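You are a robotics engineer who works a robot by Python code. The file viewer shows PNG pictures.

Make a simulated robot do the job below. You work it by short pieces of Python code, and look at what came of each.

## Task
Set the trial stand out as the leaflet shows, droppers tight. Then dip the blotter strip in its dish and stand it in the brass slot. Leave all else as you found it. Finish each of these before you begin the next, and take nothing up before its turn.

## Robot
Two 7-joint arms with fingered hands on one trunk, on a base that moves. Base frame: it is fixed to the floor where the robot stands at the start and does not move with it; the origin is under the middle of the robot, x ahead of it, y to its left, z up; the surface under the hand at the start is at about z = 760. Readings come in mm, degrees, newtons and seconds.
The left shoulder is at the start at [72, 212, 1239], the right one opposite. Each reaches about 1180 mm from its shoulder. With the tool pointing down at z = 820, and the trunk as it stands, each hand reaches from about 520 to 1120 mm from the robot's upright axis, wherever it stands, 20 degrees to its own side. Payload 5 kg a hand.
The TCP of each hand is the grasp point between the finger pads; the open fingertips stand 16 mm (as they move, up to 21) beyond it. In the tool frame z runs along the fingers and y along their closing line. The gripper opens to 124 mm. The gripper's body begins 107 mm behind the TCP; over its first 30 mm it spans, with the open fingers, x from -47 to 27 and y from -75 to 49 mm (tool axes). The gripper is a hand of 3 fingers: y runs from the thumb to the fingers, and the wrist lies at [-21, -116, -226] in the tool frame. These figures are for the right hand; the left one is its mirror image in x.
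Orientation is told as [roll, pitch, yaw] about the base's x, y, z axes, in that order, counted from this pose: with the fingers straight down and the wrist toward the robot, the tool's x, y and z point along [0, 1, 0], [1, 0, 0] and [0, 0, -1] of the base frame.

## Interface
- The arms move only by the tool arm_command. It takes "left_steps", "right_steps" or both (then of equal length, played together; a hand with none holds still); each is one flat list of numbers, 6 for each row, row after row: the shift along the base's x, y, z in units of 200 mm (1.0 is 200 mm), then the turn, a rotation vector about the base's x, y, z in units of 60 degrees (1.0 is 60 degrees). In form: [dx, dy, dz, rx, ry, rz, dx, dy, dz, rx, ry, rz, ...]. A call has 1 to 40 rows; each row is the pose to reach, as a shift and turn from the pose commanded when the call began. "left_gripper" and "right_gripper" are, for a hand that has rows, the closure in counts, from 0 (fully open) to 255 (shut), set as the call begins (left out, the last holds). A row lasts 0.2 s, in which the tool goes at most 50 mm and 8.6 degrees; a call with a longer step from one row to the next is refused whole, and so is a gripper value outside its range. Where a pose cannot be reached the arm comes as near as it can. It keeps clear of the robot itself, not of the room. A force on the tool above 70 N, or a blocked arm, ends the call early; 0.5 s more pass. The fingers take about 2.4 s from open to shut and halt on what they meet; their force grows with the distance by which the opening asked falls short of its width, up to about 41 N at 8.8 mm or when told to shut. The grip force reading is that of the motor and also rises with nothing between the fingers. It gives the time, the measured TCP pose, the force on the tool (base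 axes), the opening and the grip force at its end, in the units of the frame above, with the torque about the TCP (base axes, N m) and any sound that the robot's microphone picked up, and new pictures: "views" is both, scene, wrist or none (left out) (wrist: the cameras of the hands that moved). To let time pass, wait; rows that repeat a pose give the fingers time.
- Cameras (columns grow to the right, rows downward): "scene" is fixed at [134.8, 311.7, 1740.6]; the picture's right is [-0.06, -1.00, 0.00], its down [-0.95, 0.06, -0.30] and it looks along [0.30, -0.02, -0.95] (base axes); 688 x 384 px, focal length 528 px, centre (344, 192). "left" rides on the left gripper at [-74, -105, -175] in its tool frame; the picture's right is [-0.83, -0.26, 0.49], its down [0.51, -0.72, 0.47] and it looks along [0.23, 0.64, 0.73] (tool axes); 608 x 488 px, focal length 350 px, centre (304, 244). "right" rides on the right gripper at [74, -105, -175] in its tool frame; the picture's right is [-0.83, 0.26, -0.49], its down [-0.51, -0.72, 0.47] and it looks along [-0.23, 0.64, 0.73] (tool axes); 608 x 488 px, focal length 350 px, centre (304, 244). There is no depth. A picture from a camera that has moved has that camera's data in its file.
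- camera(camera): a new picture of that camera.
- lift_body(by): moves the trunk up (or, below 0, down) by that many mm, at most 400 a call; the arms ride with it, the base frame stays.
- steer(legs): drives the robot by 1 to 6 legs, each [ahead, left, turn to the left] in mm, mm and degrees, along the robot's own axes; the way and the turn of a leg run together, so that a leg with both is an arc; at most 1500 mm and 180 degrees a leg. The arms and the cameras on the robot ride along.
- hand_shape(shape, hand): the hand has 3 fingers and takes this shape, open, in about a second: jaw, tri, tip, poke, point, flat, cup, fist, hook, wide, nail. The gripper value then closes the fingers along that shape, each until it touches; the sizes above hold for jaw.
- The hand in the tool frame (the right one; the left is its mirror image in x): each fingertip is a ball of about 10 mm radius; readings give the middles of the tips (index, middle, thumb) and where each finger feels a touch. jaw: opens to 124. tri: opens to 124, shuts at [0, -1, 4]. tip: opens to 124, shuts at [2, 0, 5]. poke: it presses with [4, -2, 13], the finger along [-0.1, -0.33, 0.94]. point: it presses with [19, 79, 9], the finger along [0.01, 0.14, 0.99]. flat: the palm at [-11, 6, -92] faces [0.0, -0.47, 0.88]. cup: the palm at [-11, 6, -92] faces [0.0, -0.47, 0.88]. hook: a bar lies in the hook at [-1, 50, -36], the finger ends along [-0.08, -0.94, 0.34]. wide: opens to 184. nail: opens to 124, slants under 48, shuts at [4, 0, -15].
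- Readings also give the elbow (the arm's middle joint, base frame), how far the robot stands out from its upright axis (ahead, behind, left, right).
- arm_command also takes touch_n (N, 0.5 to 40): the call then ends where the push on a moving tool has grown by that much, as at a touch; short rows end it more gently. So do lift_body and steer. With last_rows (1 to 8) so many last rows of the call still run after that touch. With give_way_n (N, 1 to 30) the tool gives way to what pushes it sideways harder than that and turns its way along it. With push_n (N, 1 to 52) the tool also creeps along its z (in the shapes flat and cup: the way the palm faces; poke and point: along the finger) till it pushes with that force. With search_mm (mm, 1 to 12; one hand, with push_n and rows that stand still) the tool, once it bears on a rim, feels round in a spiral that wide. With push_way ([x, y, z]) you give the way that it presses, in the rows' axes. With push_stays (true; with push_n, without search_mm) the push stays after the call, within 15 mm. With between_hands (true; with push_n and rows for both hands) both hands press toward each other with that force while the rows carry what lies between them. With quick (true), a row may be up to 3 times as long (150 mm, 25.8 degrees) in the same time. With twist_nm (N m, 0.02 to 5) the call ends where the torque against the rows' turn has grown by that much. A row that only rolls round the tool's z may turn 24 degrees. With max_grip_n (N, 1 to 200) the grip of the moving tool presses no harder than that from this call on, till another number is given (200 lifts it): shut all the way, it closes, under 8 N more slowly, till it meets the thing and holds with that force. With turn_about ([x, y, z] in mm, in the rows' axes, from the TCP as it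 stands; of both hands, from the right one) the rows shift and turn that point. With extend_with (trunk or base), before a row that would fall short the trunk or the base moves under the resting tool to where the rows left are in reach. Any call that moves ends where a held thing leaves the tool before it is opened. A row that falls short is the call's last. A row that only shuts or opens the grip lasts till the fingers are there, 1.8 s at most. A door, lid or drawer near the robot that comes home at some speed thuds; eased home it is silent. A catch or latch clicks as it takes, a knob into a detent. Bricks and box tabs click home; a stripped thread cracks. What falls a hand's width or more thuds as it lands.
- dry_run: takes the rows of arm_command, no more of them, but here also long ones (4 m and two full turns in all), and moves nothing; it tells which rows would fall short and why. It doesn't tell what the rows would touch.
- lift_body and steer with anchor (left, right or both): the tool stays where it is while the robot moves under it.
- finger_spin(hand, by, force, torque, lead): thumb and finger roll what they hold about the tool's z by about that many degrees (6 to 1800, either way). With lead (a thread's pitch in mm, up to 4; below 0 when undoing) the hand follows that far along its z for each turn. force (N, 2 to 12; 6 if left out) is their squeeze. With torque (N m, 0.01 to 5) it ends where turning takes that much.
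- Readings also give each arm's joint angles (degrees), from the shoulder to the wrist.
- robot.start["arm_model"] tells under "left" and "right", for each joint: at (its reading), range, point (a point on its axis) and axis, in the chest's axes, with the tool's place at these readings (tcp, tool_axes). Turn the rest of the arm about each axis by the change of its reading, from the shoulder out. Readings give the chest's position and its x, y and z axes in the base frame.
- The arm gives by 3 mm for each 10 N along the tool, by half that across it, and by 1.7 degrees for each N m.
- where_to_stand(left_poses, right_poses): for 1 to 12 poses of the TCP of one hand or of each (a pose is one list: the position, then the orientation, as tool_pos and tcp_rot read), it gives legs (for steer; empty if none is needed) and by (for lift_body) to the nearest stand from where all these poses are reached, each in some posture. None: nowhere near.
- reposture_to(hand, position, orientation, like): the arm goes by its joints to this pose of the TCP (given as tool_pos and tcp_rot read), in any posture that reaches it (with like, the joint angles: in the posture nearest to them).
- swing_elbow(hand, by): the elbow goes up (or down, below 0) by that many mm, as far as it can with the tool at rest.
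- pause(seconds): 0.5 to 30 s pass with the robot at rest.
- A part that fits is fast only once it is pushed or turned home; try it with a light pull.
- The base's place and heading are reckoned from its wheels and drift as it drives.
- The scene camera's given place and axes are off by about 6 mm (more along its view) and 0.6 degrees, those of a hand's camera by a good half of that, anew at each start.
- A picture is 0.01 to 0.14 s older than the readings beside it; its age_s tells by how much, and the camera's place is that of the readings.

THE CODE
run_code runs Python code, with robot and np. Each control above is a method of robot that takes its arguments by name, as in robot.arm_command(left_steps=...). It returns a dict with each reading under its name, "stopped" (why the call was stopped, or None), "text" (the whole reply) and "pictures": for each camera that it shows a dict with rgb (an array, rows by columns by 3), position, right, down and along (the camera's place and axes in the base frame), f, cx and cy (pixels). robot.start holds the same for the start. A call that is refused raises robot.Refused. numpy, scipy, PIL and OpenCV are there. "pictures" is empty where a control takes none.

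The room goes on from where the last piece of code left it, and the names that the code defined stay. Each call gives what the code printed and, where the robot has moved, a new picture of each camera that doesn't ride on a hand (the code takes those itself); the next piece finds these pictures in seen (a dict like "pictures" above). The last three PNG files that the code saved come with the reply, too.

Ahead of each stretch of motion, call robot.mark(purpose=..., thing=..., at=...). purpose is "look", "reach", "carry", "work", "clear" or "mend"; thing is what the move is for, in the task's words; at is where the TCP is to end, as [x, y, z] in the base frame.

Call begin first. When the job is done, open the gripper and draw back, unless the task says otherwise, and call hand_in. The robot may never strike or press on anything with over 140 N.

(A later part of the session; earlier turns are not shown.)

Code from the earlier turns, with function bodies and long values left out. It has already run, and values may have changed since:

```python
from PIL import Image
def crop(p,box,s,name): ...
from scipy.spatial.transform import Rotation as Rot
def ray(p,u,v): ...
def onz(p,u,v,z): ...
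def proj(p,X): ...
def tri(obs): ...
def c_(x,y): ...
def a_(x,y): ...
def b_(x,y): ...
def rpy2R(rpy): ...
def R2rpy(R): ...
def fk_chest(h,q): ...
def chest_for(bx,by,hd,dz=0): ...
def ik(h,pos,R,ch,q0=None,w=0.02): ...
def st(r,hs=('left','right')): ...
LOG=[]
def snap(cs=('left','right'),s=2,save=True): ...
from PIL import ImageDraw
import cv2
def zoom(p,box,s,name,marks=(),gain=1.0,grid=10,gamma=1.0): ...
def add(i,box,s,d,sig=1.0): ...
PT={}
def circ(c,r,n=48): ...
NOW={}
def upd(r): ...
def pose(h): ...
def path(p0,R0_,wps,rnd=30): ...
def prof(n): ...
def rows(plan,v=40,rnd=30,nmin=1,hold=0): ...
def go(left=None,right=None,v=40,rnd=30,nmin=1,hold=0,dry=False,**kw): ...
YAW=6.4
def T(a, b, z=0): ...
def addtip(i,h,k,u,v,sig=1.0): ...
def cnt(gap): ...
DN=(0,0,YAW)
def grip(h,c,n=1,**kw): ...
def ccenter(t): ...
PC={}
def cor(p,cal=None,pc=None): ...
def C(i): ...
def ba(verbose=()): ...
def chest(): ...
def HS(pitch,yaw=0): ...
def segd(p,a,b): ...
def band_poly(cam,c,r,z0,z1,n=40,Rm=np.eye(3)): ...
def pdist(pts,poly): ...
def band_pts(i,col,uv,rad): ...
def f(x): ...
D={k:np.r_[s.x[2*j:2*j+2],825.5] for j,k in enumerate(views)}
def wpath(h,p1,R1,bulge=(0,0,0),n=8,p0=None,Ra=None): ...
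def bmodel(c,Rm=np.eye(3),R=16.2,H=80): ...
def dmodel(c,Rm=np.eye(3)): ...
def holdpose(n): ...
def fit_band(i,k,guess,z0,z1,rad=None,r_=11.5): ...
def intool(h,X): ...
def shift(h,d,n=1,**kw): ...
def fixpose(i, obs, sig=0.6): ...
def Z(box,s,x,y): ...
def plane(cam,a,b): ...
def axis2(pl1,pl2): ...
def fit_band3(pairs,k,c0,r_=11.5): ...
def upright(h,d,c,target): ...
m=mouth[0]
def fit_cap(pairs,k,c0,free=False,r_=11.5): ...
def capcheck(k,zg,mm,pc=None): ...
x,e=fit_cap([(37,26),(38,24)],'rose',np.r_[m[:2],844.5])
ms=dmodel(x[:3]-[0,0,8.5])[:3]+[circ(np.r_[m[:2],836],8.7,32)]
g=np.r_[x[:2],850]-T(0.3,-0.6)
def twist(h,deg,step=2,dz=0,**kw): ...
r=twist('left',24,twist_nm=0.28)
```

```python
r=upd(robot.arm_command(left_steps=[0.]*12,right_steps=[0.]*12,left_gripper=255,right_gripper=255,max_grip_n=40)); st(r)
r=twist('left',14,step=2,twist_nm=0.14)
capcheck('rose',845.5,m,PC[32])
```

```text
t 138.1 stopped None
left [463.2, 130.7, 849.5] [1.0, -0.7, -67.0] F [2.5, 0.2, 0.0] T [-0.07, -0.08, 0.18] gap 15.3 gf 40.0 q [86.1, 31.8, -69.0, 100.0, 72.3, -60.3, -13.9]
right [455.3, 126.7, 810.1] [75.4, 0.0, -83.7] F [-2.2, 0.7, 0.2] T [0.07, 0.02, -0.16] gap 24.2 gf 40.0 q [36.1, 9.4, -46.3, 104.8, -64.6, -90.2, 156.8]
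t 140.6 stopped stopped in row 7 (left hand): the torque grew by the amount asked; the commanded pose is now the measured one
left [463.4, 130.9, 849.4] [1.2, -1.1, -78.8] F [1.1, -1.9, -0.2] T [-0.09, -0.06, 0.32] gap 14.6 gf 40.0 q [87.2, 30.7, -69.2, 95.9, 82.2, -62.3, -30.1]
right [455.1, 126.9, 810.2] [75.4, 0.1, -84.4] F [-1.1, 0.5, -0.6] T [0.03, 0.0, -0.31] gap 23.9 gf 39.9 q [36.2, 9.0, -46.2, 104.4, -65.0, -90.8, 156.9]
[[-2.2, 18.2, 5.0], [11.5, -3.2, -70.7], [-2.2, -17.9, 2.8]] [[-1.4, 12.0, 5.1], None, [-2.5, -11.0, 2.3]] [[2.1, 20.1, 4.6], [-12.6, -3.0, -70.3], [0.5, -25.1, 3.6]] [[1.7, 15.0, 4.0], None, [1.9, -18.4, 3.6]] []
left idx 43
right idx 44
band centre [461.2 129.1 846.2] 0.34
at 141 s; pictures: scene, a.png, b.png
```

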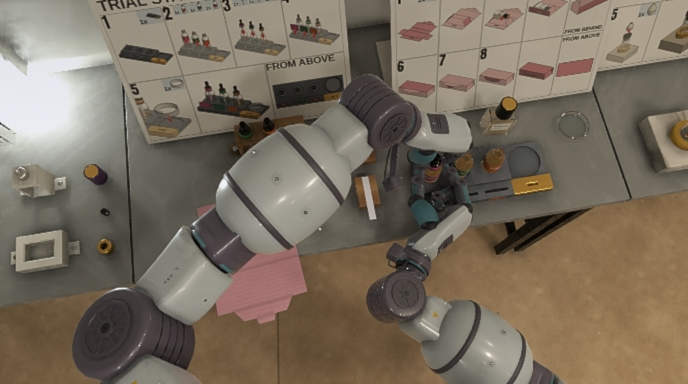

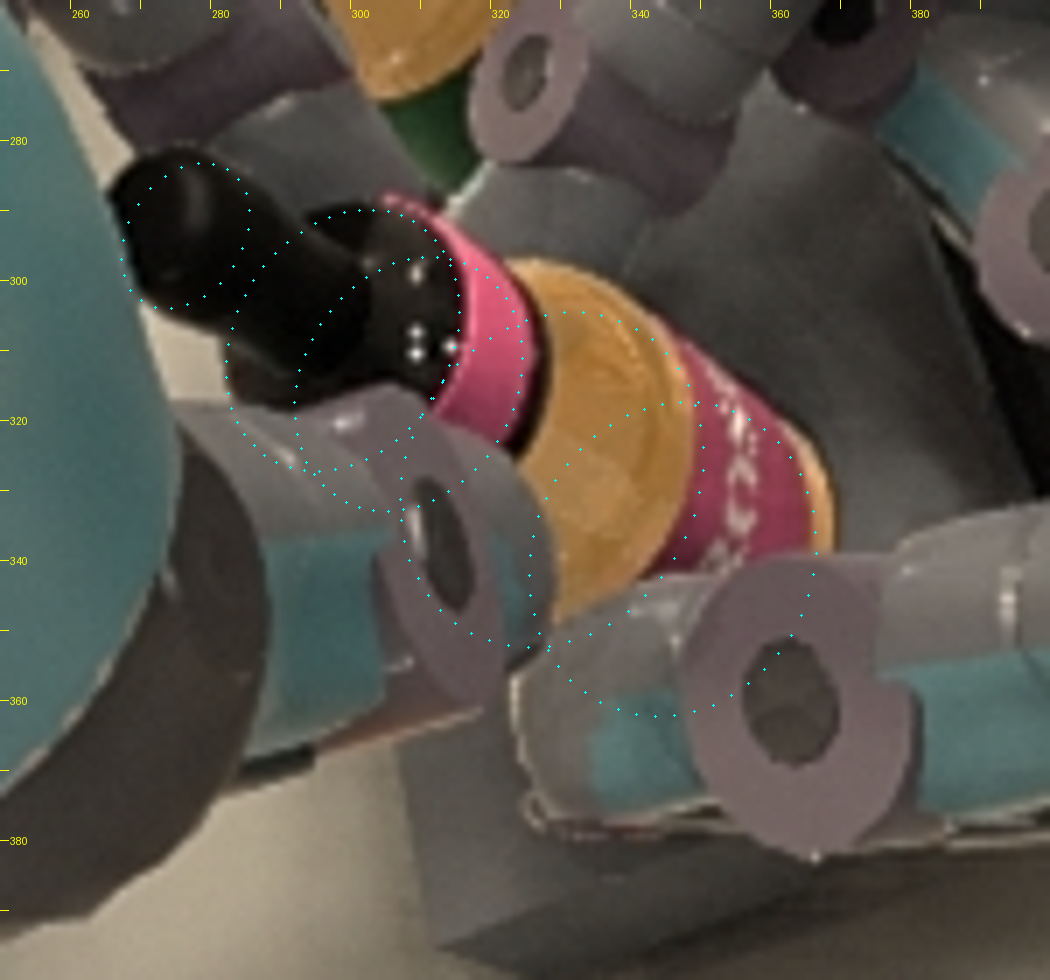

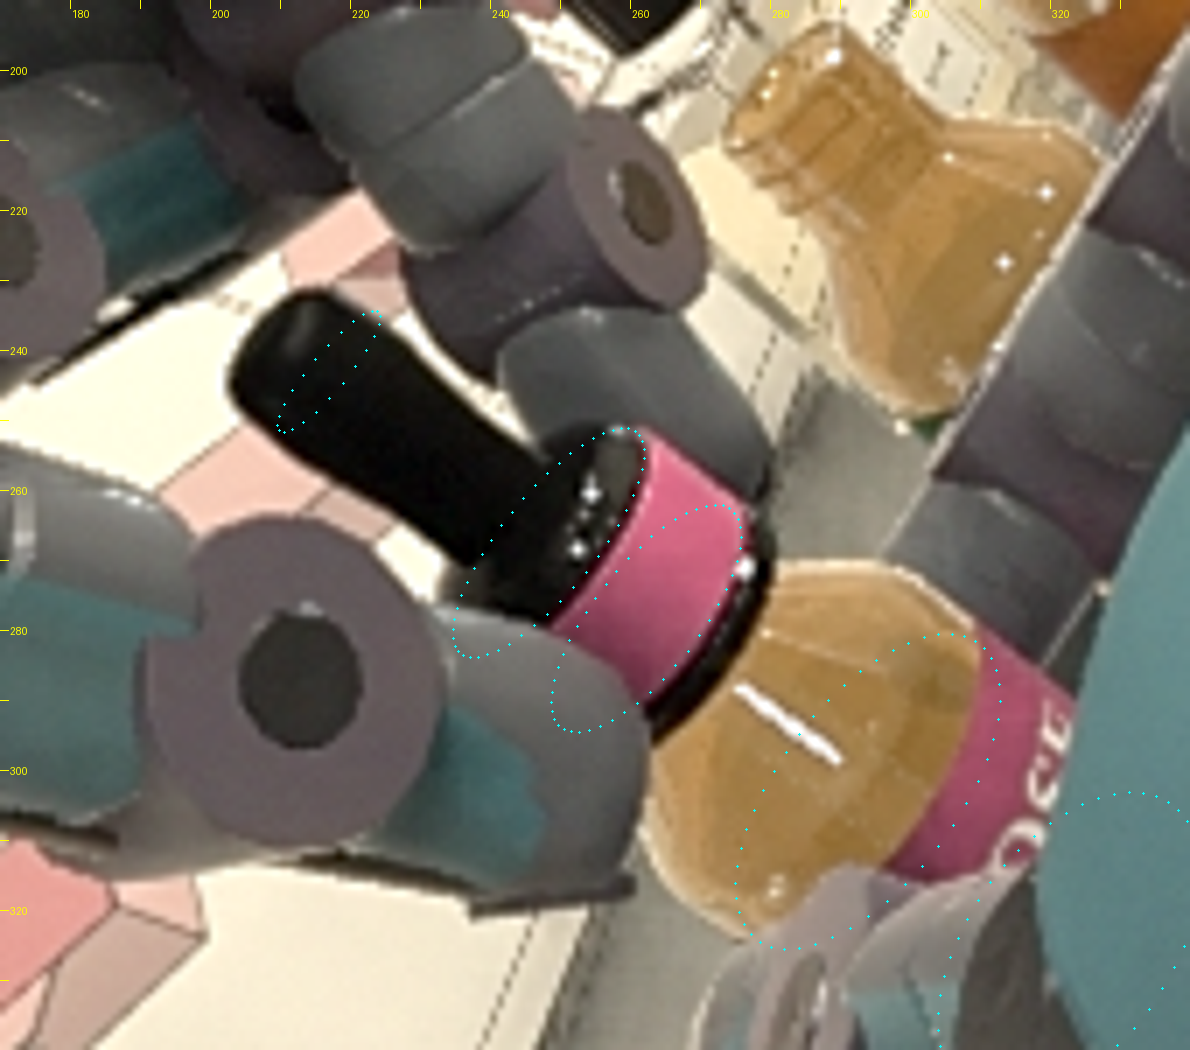

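```python
def toT(X,o): 
    d=np.array(X)-np.array(o); c,s=np.cos(np.radians(YAW)),np.sin(np.radians(YAW)); return np.array([d[0]*c+d[1]*s,-d[0]*s+d[1]*c,X[2]])
def ortho(i,z,o,rng,s=6,name='a.png',circles=(),gain=1.3):
    a=np.arange(rng[1],rng[0],-1/s);b=np.arange(rng[3],rng[2],-1/s);A,Bq=np.meshgrid(a,b,indexing='ij')
    c,sn=np.cos(np.radians(YAW)),np.sin(np.radians(YAW))
    X=np.stack([o[0]+A*c-Bq*sn,o[1]+A*sn+Bq*c,0*A+z],-1).reshape(-1,3)
    uv=proj(C(i),X).reshape(*A.shape,2).astype(np.float32)-0.5
    im=cv2.remap(LOG[i]['rgb'],uv[...,0].copy(),uv[...,1].copy(),cv2.INTER_CUBIC)
    im=Image.fromarray(np.clip(im*gain,0,255).astype(np.uint8));d=ImageDraw.Draw(im)
    for x in range(int(np.ceil(rng[0]/10))*10,int(rng[1]),10): Y=(rng[1]-x)*s;d.line([0,Y,10,Y],fill='yellow');d.text((12,Y-5),str(x),fill='yellow')
    for y in range(int(np.ceil(rng[2]/10))*10,int(rng[3]),10): Xp=(rng[3]-y)*s;d.line([Xp,0,Xp,10],fill='yellow');d.text((Xp+2,10),str(y),fill='yellow')
    for (ca,cb,r_) in circles: d.ellipse([(rng[3]-cb-r_)*s,(rng[1]-ca-r_)*s,(rng[3]-cb+r_)*s,(rng[1]-ca+r_)*s],outline='cyan')
    im.save(name)
ortho(31,829,m,(-100,40,-90,90),name='a.png',circles=[(0,0,16.2),(0,60,16.2),(0,-60,16.2)])
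ortho(31,822,m,(-100,40,-90,90),name='b.png',circles=[(0,0,16.2),(0,60,16.2),(0,-60,16.2)])
print(tri([(C(31),670/2,803/2),(C(33),588/2,777/2),(C(39),250+560/7,260+903/7),(C(41),250+730/7,260+805/7),(C(43),250+790/7,260+703/7)]))
print(tri([(C(31),818/2,701/2),(C(33),764/2,656/2),(C(39),250+710/7,260+112/7),(C(41),250+588/7,260+68/7),(C(43),250+526/7,260+72/7)]))
```

```text
(array([435.8, 161.3, 828.6]), [0.9, 2.0, 1.0, 1.2, 1.2])
(array([453.7,  93.1, 826.2]), [0.4, 0.9, 1.0, 0.3, 0.8])
at 141 s; pictures: a.png, b.png
```

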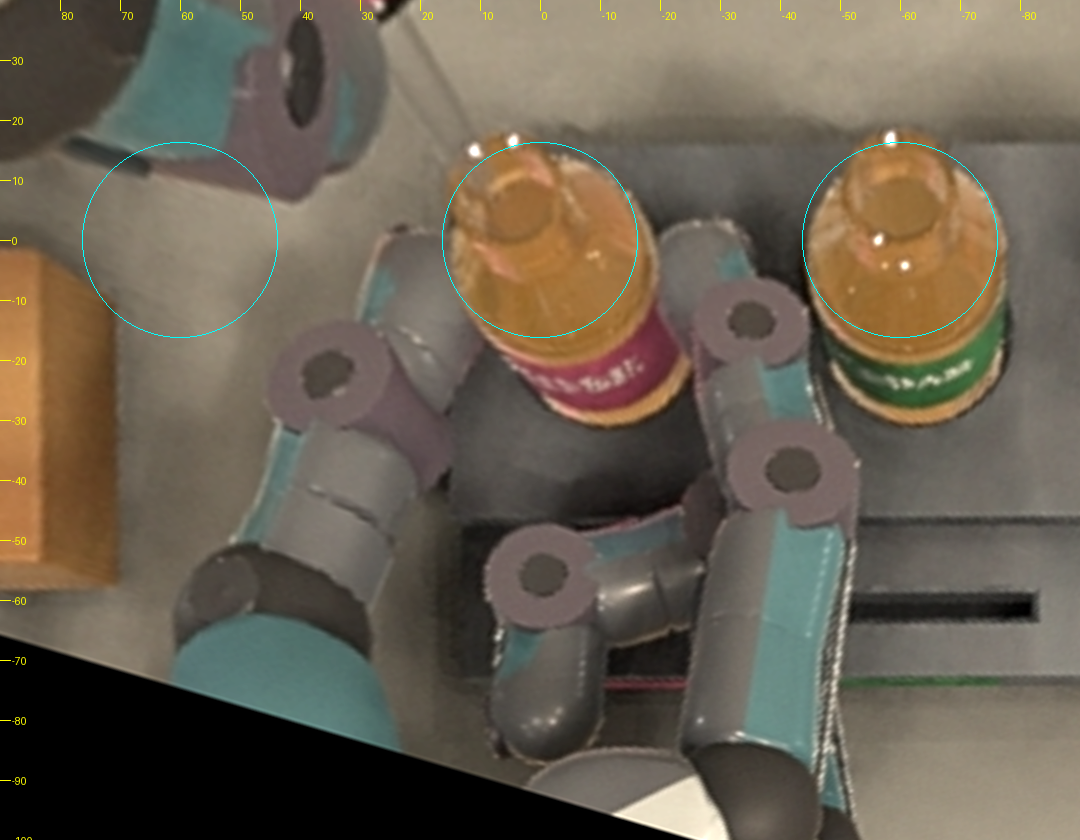

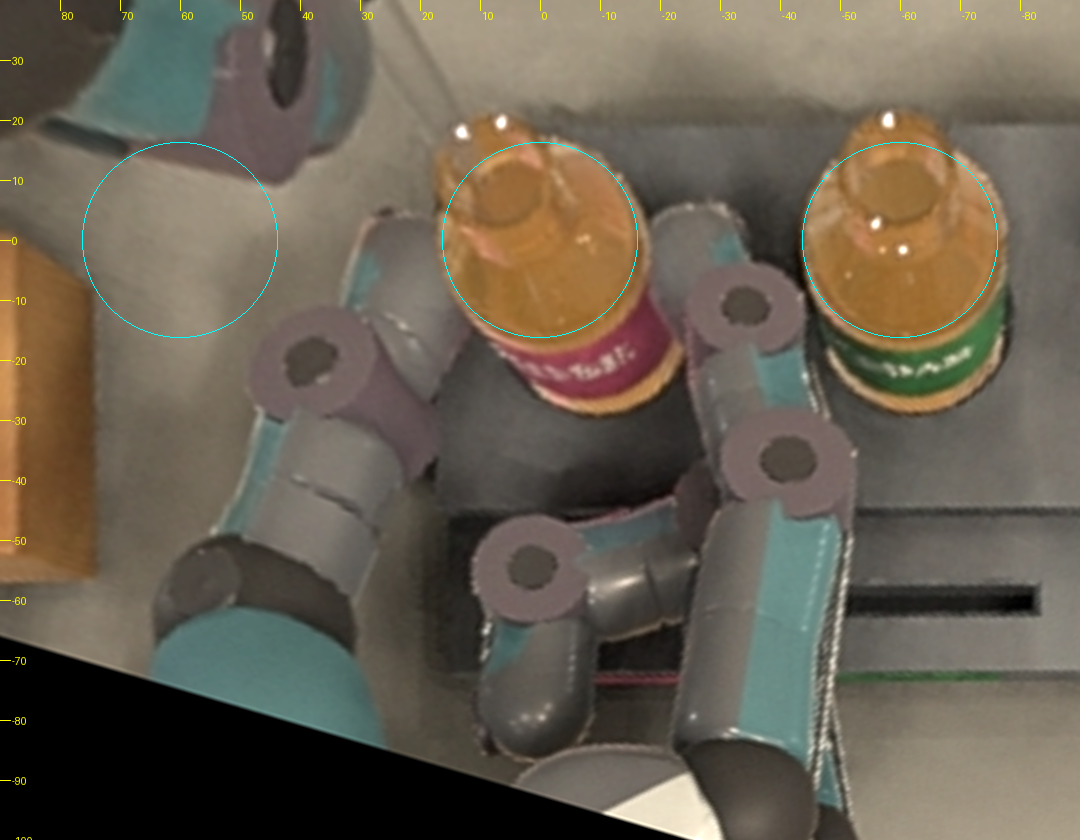

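```python
pl,Rl=pose('left');pr,Rr_=pose('right')
robot.mark(purpose='clear',thing='rose dropper',at=(pl+[0,0,60]).tolist())
r=upd(robot.arm_command(left_steps=[0.]*6,right_steps=[0.]*6,left_gripper=cnt(36),right_gripper=cnt(35))); st(r)
Rh=HS(15,-4)
def holdpose(n): return np.r_[n[:2],810]-Rh@[0.8,-0.8,6.5]
hold2=holdpose(PT['n2'])
TL=Rot.from_rotvec(np.radians(-4.4)*T(0,1)).as_matrix()@rpy2R(DN)
D['cedar']=np.array([546.6,477.7,828]);D['amber']=np.array([551.8,431.8,828])
g=np.r_[D['cedar'][:2],843.2]+T(0.2,0)
Rmid=rpy2R((0,0,-50))
lw=[(pl+[0,0,70],Rmid),((505,380,925),rpy2R((0,-2,-5))),(g+[0,0,66],TL),(g+[0,0,28],TL)]
rw=[(pr+T(-48,0,8),Rr_),(hold2+T(-48,0,8),Rh),(hold2+T(-32,0,5),Rh)]
go(lw,rw,dry=True)
robot.mark(purpose='reach',thing='cedar dropper and cedar bottle',at=g.tolist())
r=go(lw,rw,v=42,rnd=14)
o=snap()
```

```text
t 142.3 stopped None
left [463.2, 130.9, 849.5] [1.1, -0.8, -79.3] F [-0.2, 0.5, -0.2] T [0.01, 0.0, 0.0] gap 39.5 gf 0.1 q [87.3, 30.5, -69.3, 95.7, 82.5, -62.6, -30.7]
right [455.2, 126.8, 810.2] [75.3, -0.2, -83.9] F [0.5, 0.6, -0.1] T [0.03, -0.02, -0.01] gap 38.8 gf 0.0 q [36.1, 9.3, -46.3, 104.7, -64.8, -90.4, 156.8]
every row is in reach
left fingertips at the last pose, as now bent (base frame): [[576.0, 480.0, 869.0], [537.0, 489.0, 928.0], [519.0, 473.0, 867.0]]
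right fingertips at the last pose, as now bent (base frame): [[436.0, 37.0, 817.0], [371.0, 65.0, 820.0], [432.0, 93.0, 816.0]]
t 146.2 stopped None
left [547.8, 476.1, 871.4] [-0.2, -4.3, 6.4] F [0.0, 1.0, -0.9] T [-0.02, -0.02, 0.0] gap 39.4 gf 0.0 q [81.0, 52.6, -60.1, 101.1, 40.1, -63.8, 47.9]
right [430.7, 63.5, 816.9] [75.1, 0.2, -87.7] F [-0.4, 0.3, 0.4] T [-0.01, -0.02, 0.0] gap 38.8 gf 0.1 q [31.8, 13.4, -43.4, 111.0, -64.8, -92.4, 156.4]
left idx 45
right idx 46
at 146 s; pictures: scene, left.png, right.png
```

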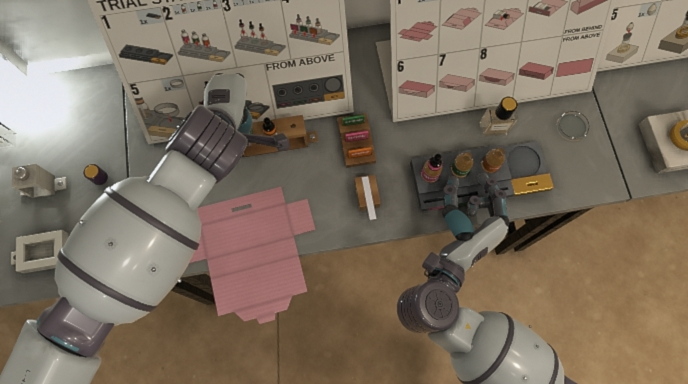

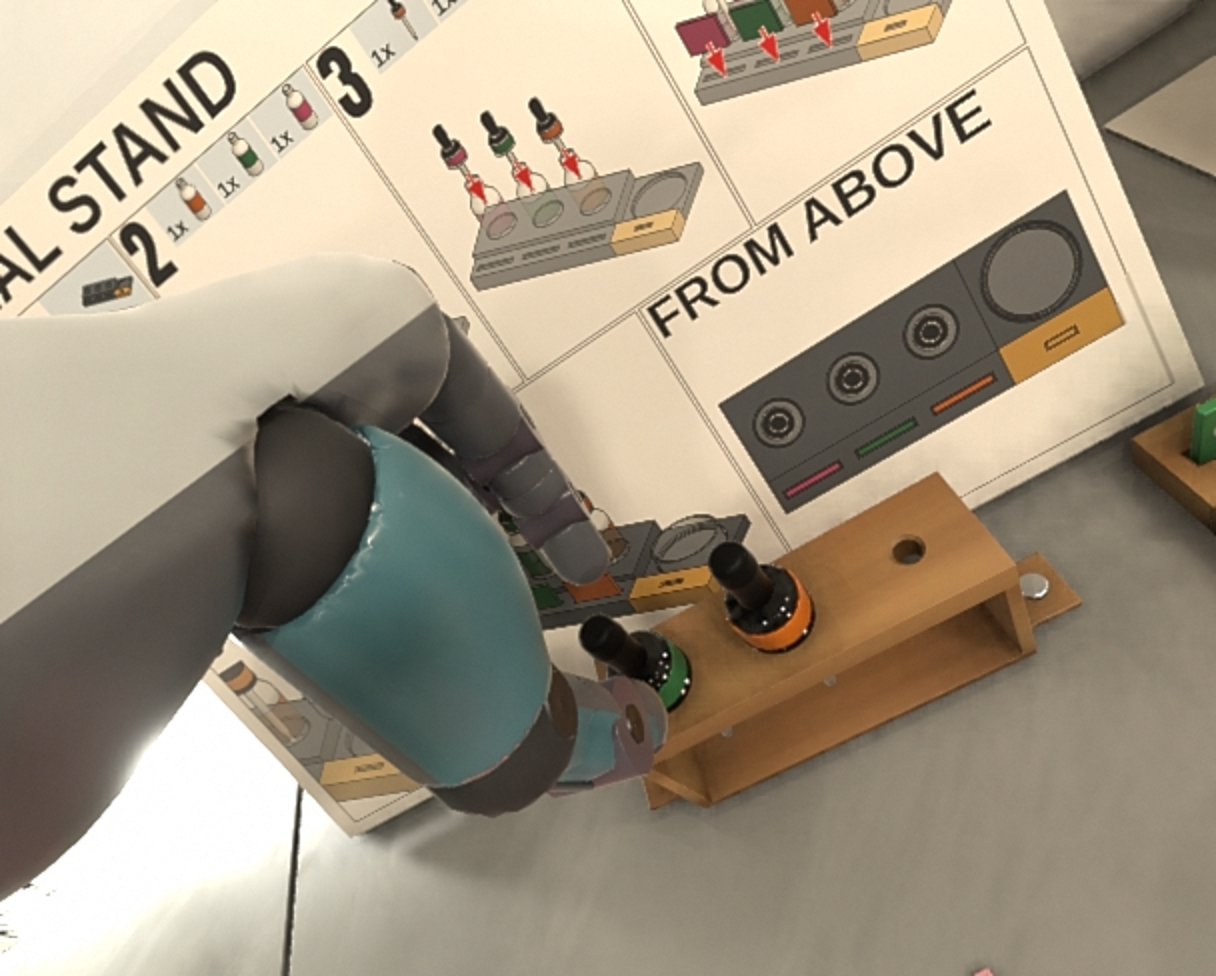

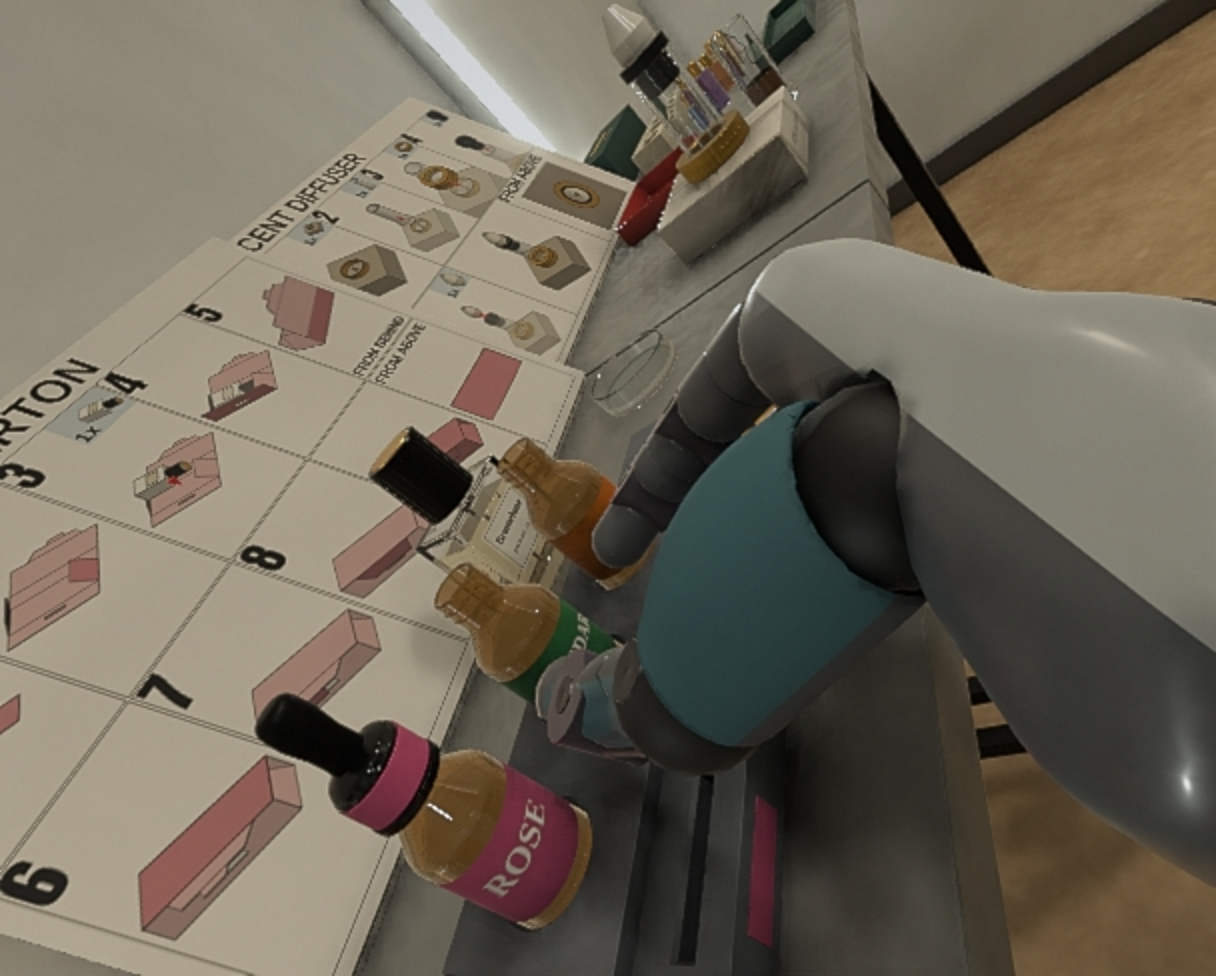

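```python
c,e=fit_band(45,'cedar',D['cedar'],831,842); print(c,e)
ca,e=fit_band(45,'amber',D['amber'],831,842); print(ca,e)
ms=sum([bmodel(np.r_[PT[k][:2],769.5]) for k in('n1','n2','n3')],[])
zoom(LOG[46],(170,190,360,480),4.5,'b.png',[proj(C(46),q) for q in ms]+[proj(C(46),PT[k]) for k in('perf','s1l','sML')],gain=1.4)
zoom(LOG[45],(270,250,430,400),7,'a.png',[proj(C(45),q) for q in dmodel(np.r_[c,828])+dmodel(np.r_[ca,828])],gain=1.2)
print(hold2,g)
```

```text
[541.  506.6] 2.216190168616157
[552.2 431.8] 0.7302217487322024
[461.3  67.  810.9] [546.8 477.7 843.2]
at 146 s; pictures: b.png, a.png
```

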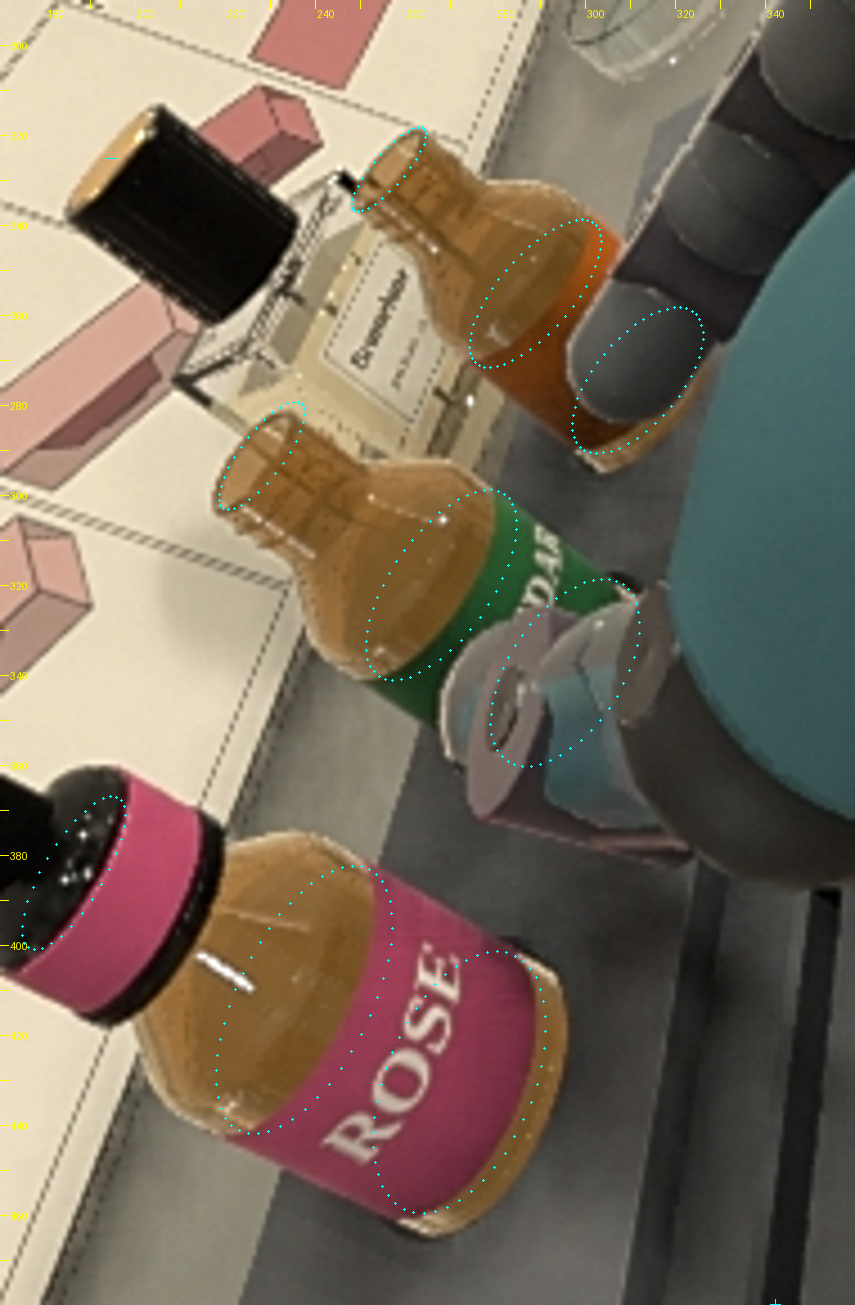

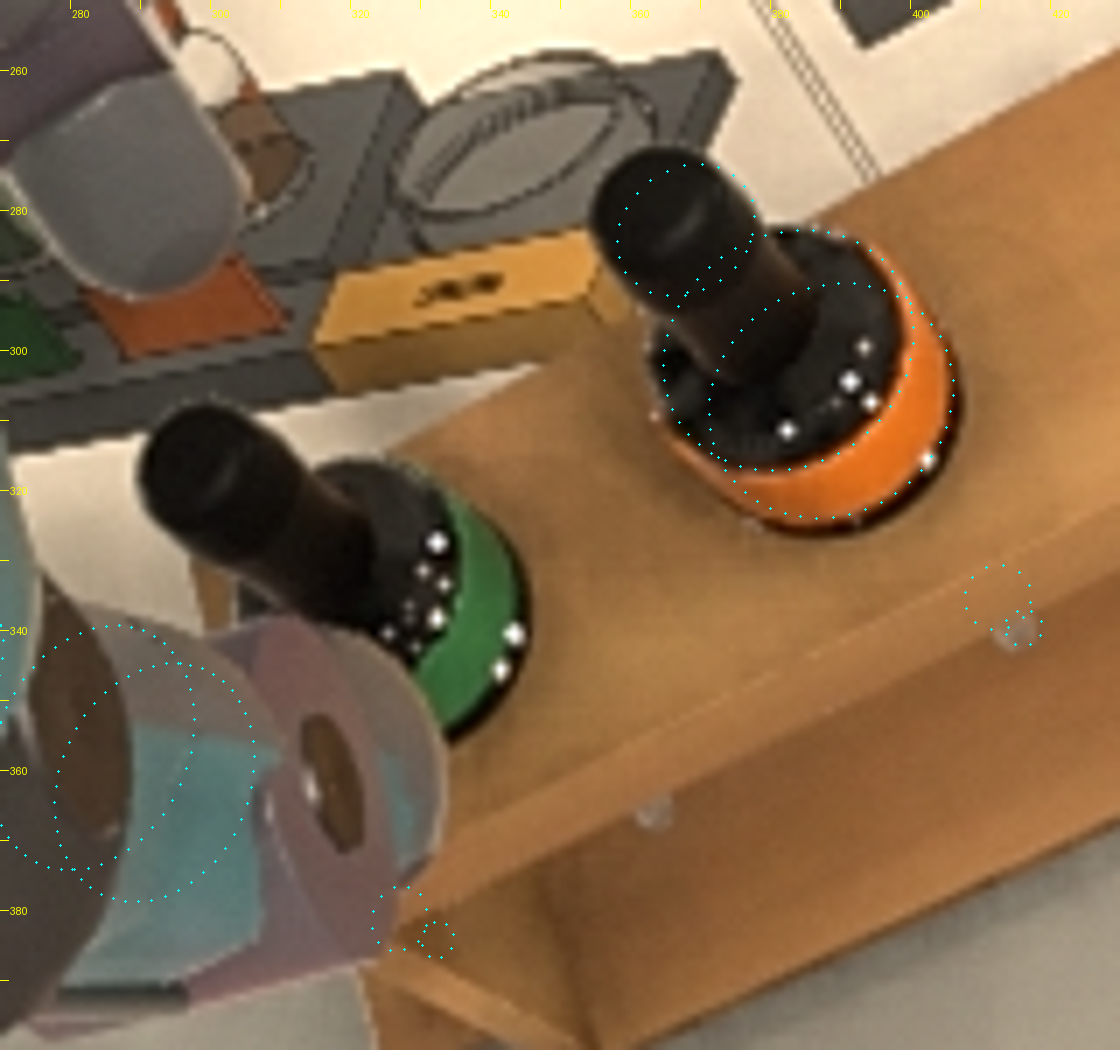

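```python
def band_pts(i,col,uv,rad):
    S_=4;x0,y0=int(max(uv[0]-rad,0)),int(max(uv[1]-rad,0))
    a=LOG[i]['rgb'][y0:y0+2*rad,x0:x0+2*rad].astype(np.float32); a=cv2.resize(a,None,fx=S_,fy=S_,interpolation=cv2.INTER_CUBIC)
    R_,G_,B_=a[...,0],a[...,1],a[...,2]
    s={'rose':np.minimum(R_-G_,3*(B_-G_)+15),'cedar':np.minimum(G_-R_+8,1.5*(G_-B_)),'amber':np.minimum(R_-2.0*B_,2*(R_-1.55*G_))}[col]
    th=0.45*np.percentile(s,99); m=(s>th).astype(np.uint8)
    cs,_=cv2.findContours(m,cv2.RETR_EXTERNAL,cv2.CHAIN_APPROX_NONE)
    c=max(cs,key=cv2.contourArea)[:,0,:][::4]
    return (c+0.5)/S_+[x0,y0]
c,e=fit_band(45,'cedar',D['cedar'],831,842); print(c,e)
assert np.linalg.norm(c-D['cedar'][:2])<3
g=np.r_[c,843.4]+T(0.2,0.6)
hold2=holdpose(PT['n2'])+T(0,0.6)
r=go([(g,TL)],[(hold2,Rh)],v=8,touch_n=4)
o=snap()
i=len(LOG)-2
c,e=fit_band(i,'cedar',c,831,842); print(c,e,intool('left',np.r_[c,839]),NOW['left_fingertips'])
print(intool('right',np.r_[PT['n2'][:2],810]),NOW['right_fingertips'],NOW.get('right_touch'))
```

```text
[546.9 477.4] 0.25917322938374326
t 148.2 stopped None
left [546.1, 478.5, 843.1] [-0.2, -4.3, 6.4] F [0.0, 0.3, -0.5] T [0.0, 0.0, -0.01] gap 39.4 gf 0.1 q [79.0, 52.2, -60.3, 100.0, 38.3, -61.7, 48.3]
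right [461.9, 67.0, 809.0] [75.1, 0.2, -87.7] F [-0.3, 0.6, -0.3] T [0.03, -0.03, -0.01] gap 38.8 gf 0.0 q [34.6, 12.5, -42.5, 107.2, -63.2, -90.9, 157.1]
left idx 47
right idx 48
[545.6 476.9] 0.266715248682203 [-1.5 -1.   4. ] [[-1.4, 27.9, 4.8], [11.5, -5.1, -57.3], [-1.2, -29.3, 3.9]]
[ 2.5 -0.9  5.4] [[2.3, 26.3, 3.7], [-12.6, -3.9, -57.2], [-0.2, -29.6, 3.1]] [[1.7, 15.0, 4.0], None, [1.9, -18.4, 3.6]]
at 148 s; pictures: scene, left.png, right.png
```

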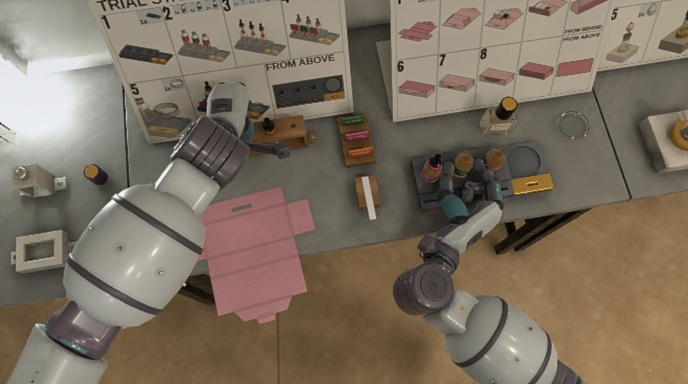

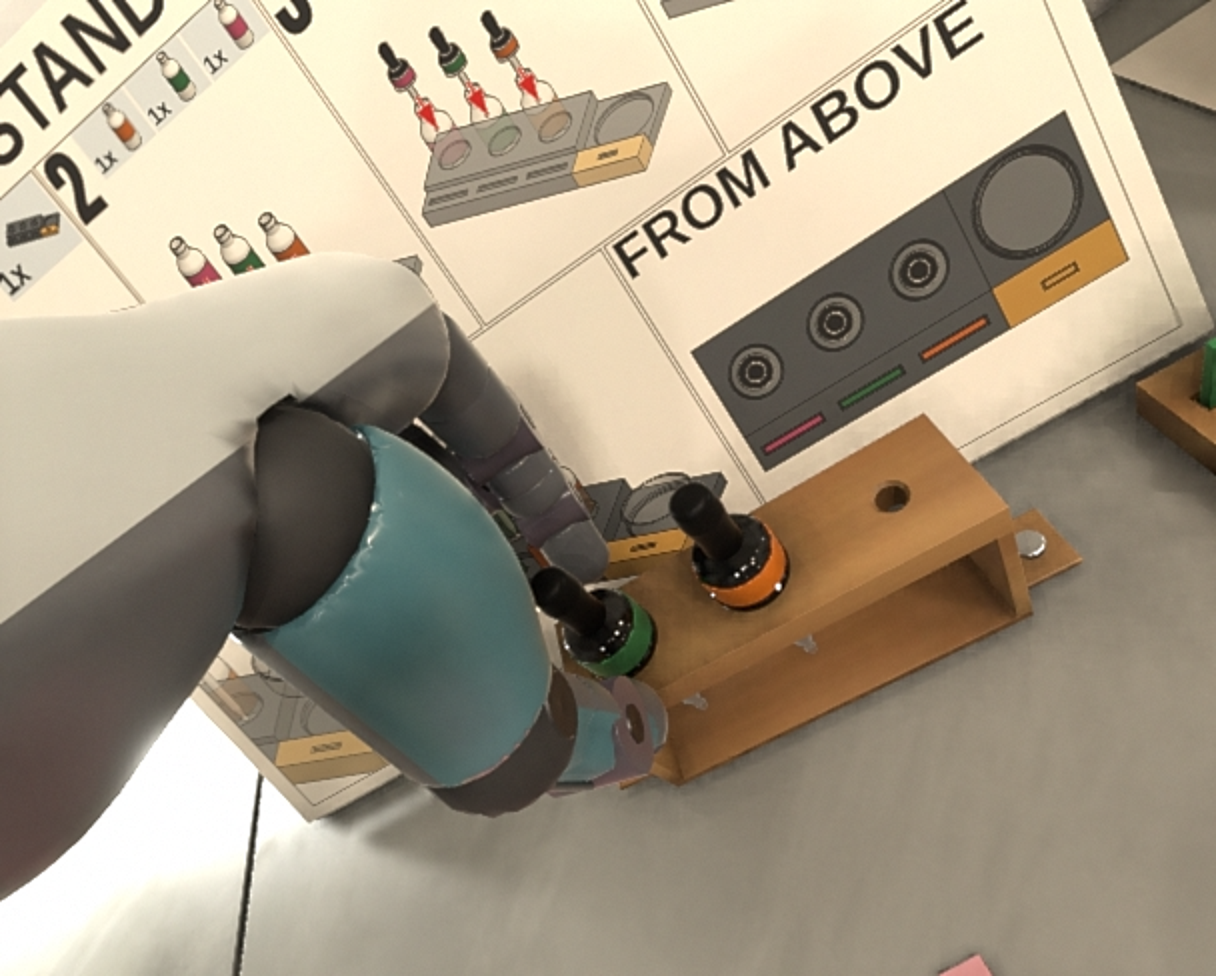

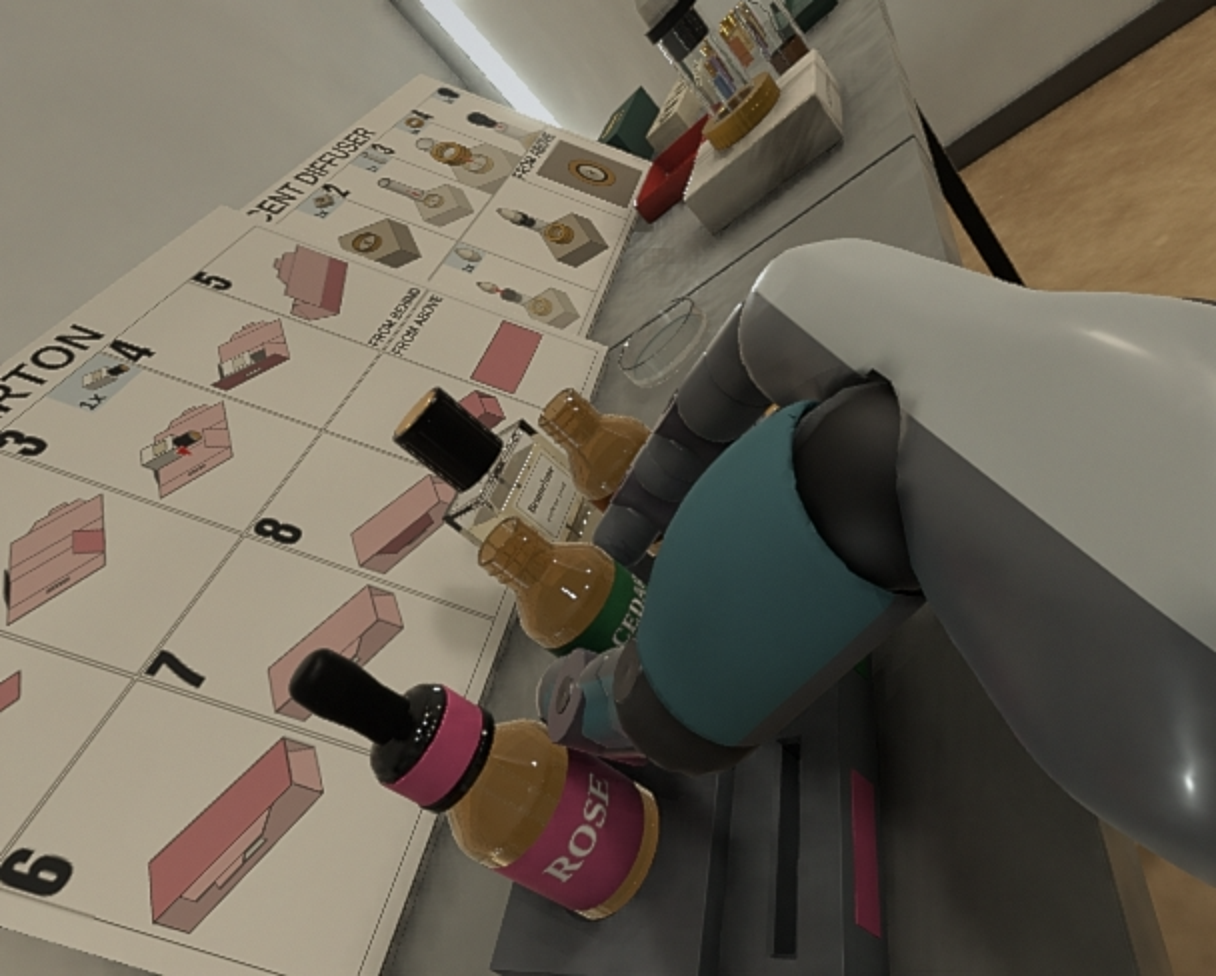

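```python
r=grip('right',255,max_grip_n=35)
r=grip('left',255,max_grip_n=9)
p,_=pose('left')
assert 17<NOW['left_finger_gap']<24
tgt=np.r_[PT['n2'][:2]+[0,0.5],934]-T(0.3,-1.0)
lw=[(p+[0,0,118],TL),((508,220,958),TL),((488,95,948),TL),(tgt,TL)]
go(lw,dry=True)
robot.mark(purpose='carry',thing='cedar dropper',at=[tgt[0],tgt[1],852])
r=go(lw,v=38,rnd=22)
o=snap(save=False); iL,iR=len(LOG)-2,len(LOG)-1
p,Rm=pose('left'); cap=p+Rm@[-1,0,15.5]
ms=dmodel(cap)+[circ(PT['n2'],8.7,32)]
zoom(LOG[iL],(280,270,400,390),10,'a.png',[proj(C(iL),q) for q in ms],gain=1.2)
zoom(LOG[iR],(90,150,310,320),6,'b.png',[proj(C(iR),q) for q in ms]+[proj(C(iR),PT[k]) for k in('n3','perf')],gain=1.5)
zoom(LOG[iL],(380,150,608,420),4,'c.png',[proj(C(iL),PT[k]) for k in('n3','perf','s3l','s3r','sBM','brs','brBL','brBR')],gain=1.2)
```

```text
t 149.6 stopped None
right [461.8, 67.4, 809.1] [75.1, 0.2, -87.6] F [-1.4, -0.4, 0.9] T [0.03, 0.01, 0.02] gap 24.7 gf 35.4 q [34.6, 12.5, -42.5, 107.2, -63.2, -90.9, 157.1]
[[2.2, 22.6, 5.6], [-12.5, -4.5, -63.3], [0.1, -23.1, 3.1]] ['right_touch: [[1.7, 16.2, 5.6], -, [1.4, -15.6, 6.2]]']
t 151.5 stopped None
left [546.1, 479.5, 844.1] [0.2, -4.5, 6.4] F [0.6, 0.6, 0.5] T [0.0, 0.02, 0.0] gap 21.2 gf 9.2 q [79.1, 52.2, -60.4, 100.1, 37.9, -62.0, 48.3]
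[[-1.7, 18.0, 5.5], [11.9, -5.6, -65.0], [-0.3, -19.5, 3.1]] ['left_touch: [[-1.3, 10.7, 4.1], -, [-0.5, -11.6, 3.2]]', 'right_touch: [[2.0, 15.5, 6.3], -, [1.3, -16.0, 6.0]]']
every row is in reach
left fingertips at the last pose, as now bent (base frame): [[486.0, 70.0, 930.0], [456.0, 80.0, 998.0], [448.0, 67.0, 929.0]]
t 155.7 stopped None
left [467.3, 66.9, 934.7] [-0.2, -4.5, 6.4] F [-0.7, -0.8, 0.7] T [-0.02, 0.02, -0.02] gap 19.9 gf 8.8 q [88.5, 17.5, -70.5, 110.7, 25.0, -99.6, 74.0]
  > left_touch: [[-3.0, 11.7, 3.6], -, [0.0, -11.7, 2.8]]
  > right_touch: [[2.7, 15.6, 6.9], -, [0.4, -16.0, 6.2]]
left idx 49
right idx 50
at 156 s; pictures: scene, a.png, b.png, c.png
```

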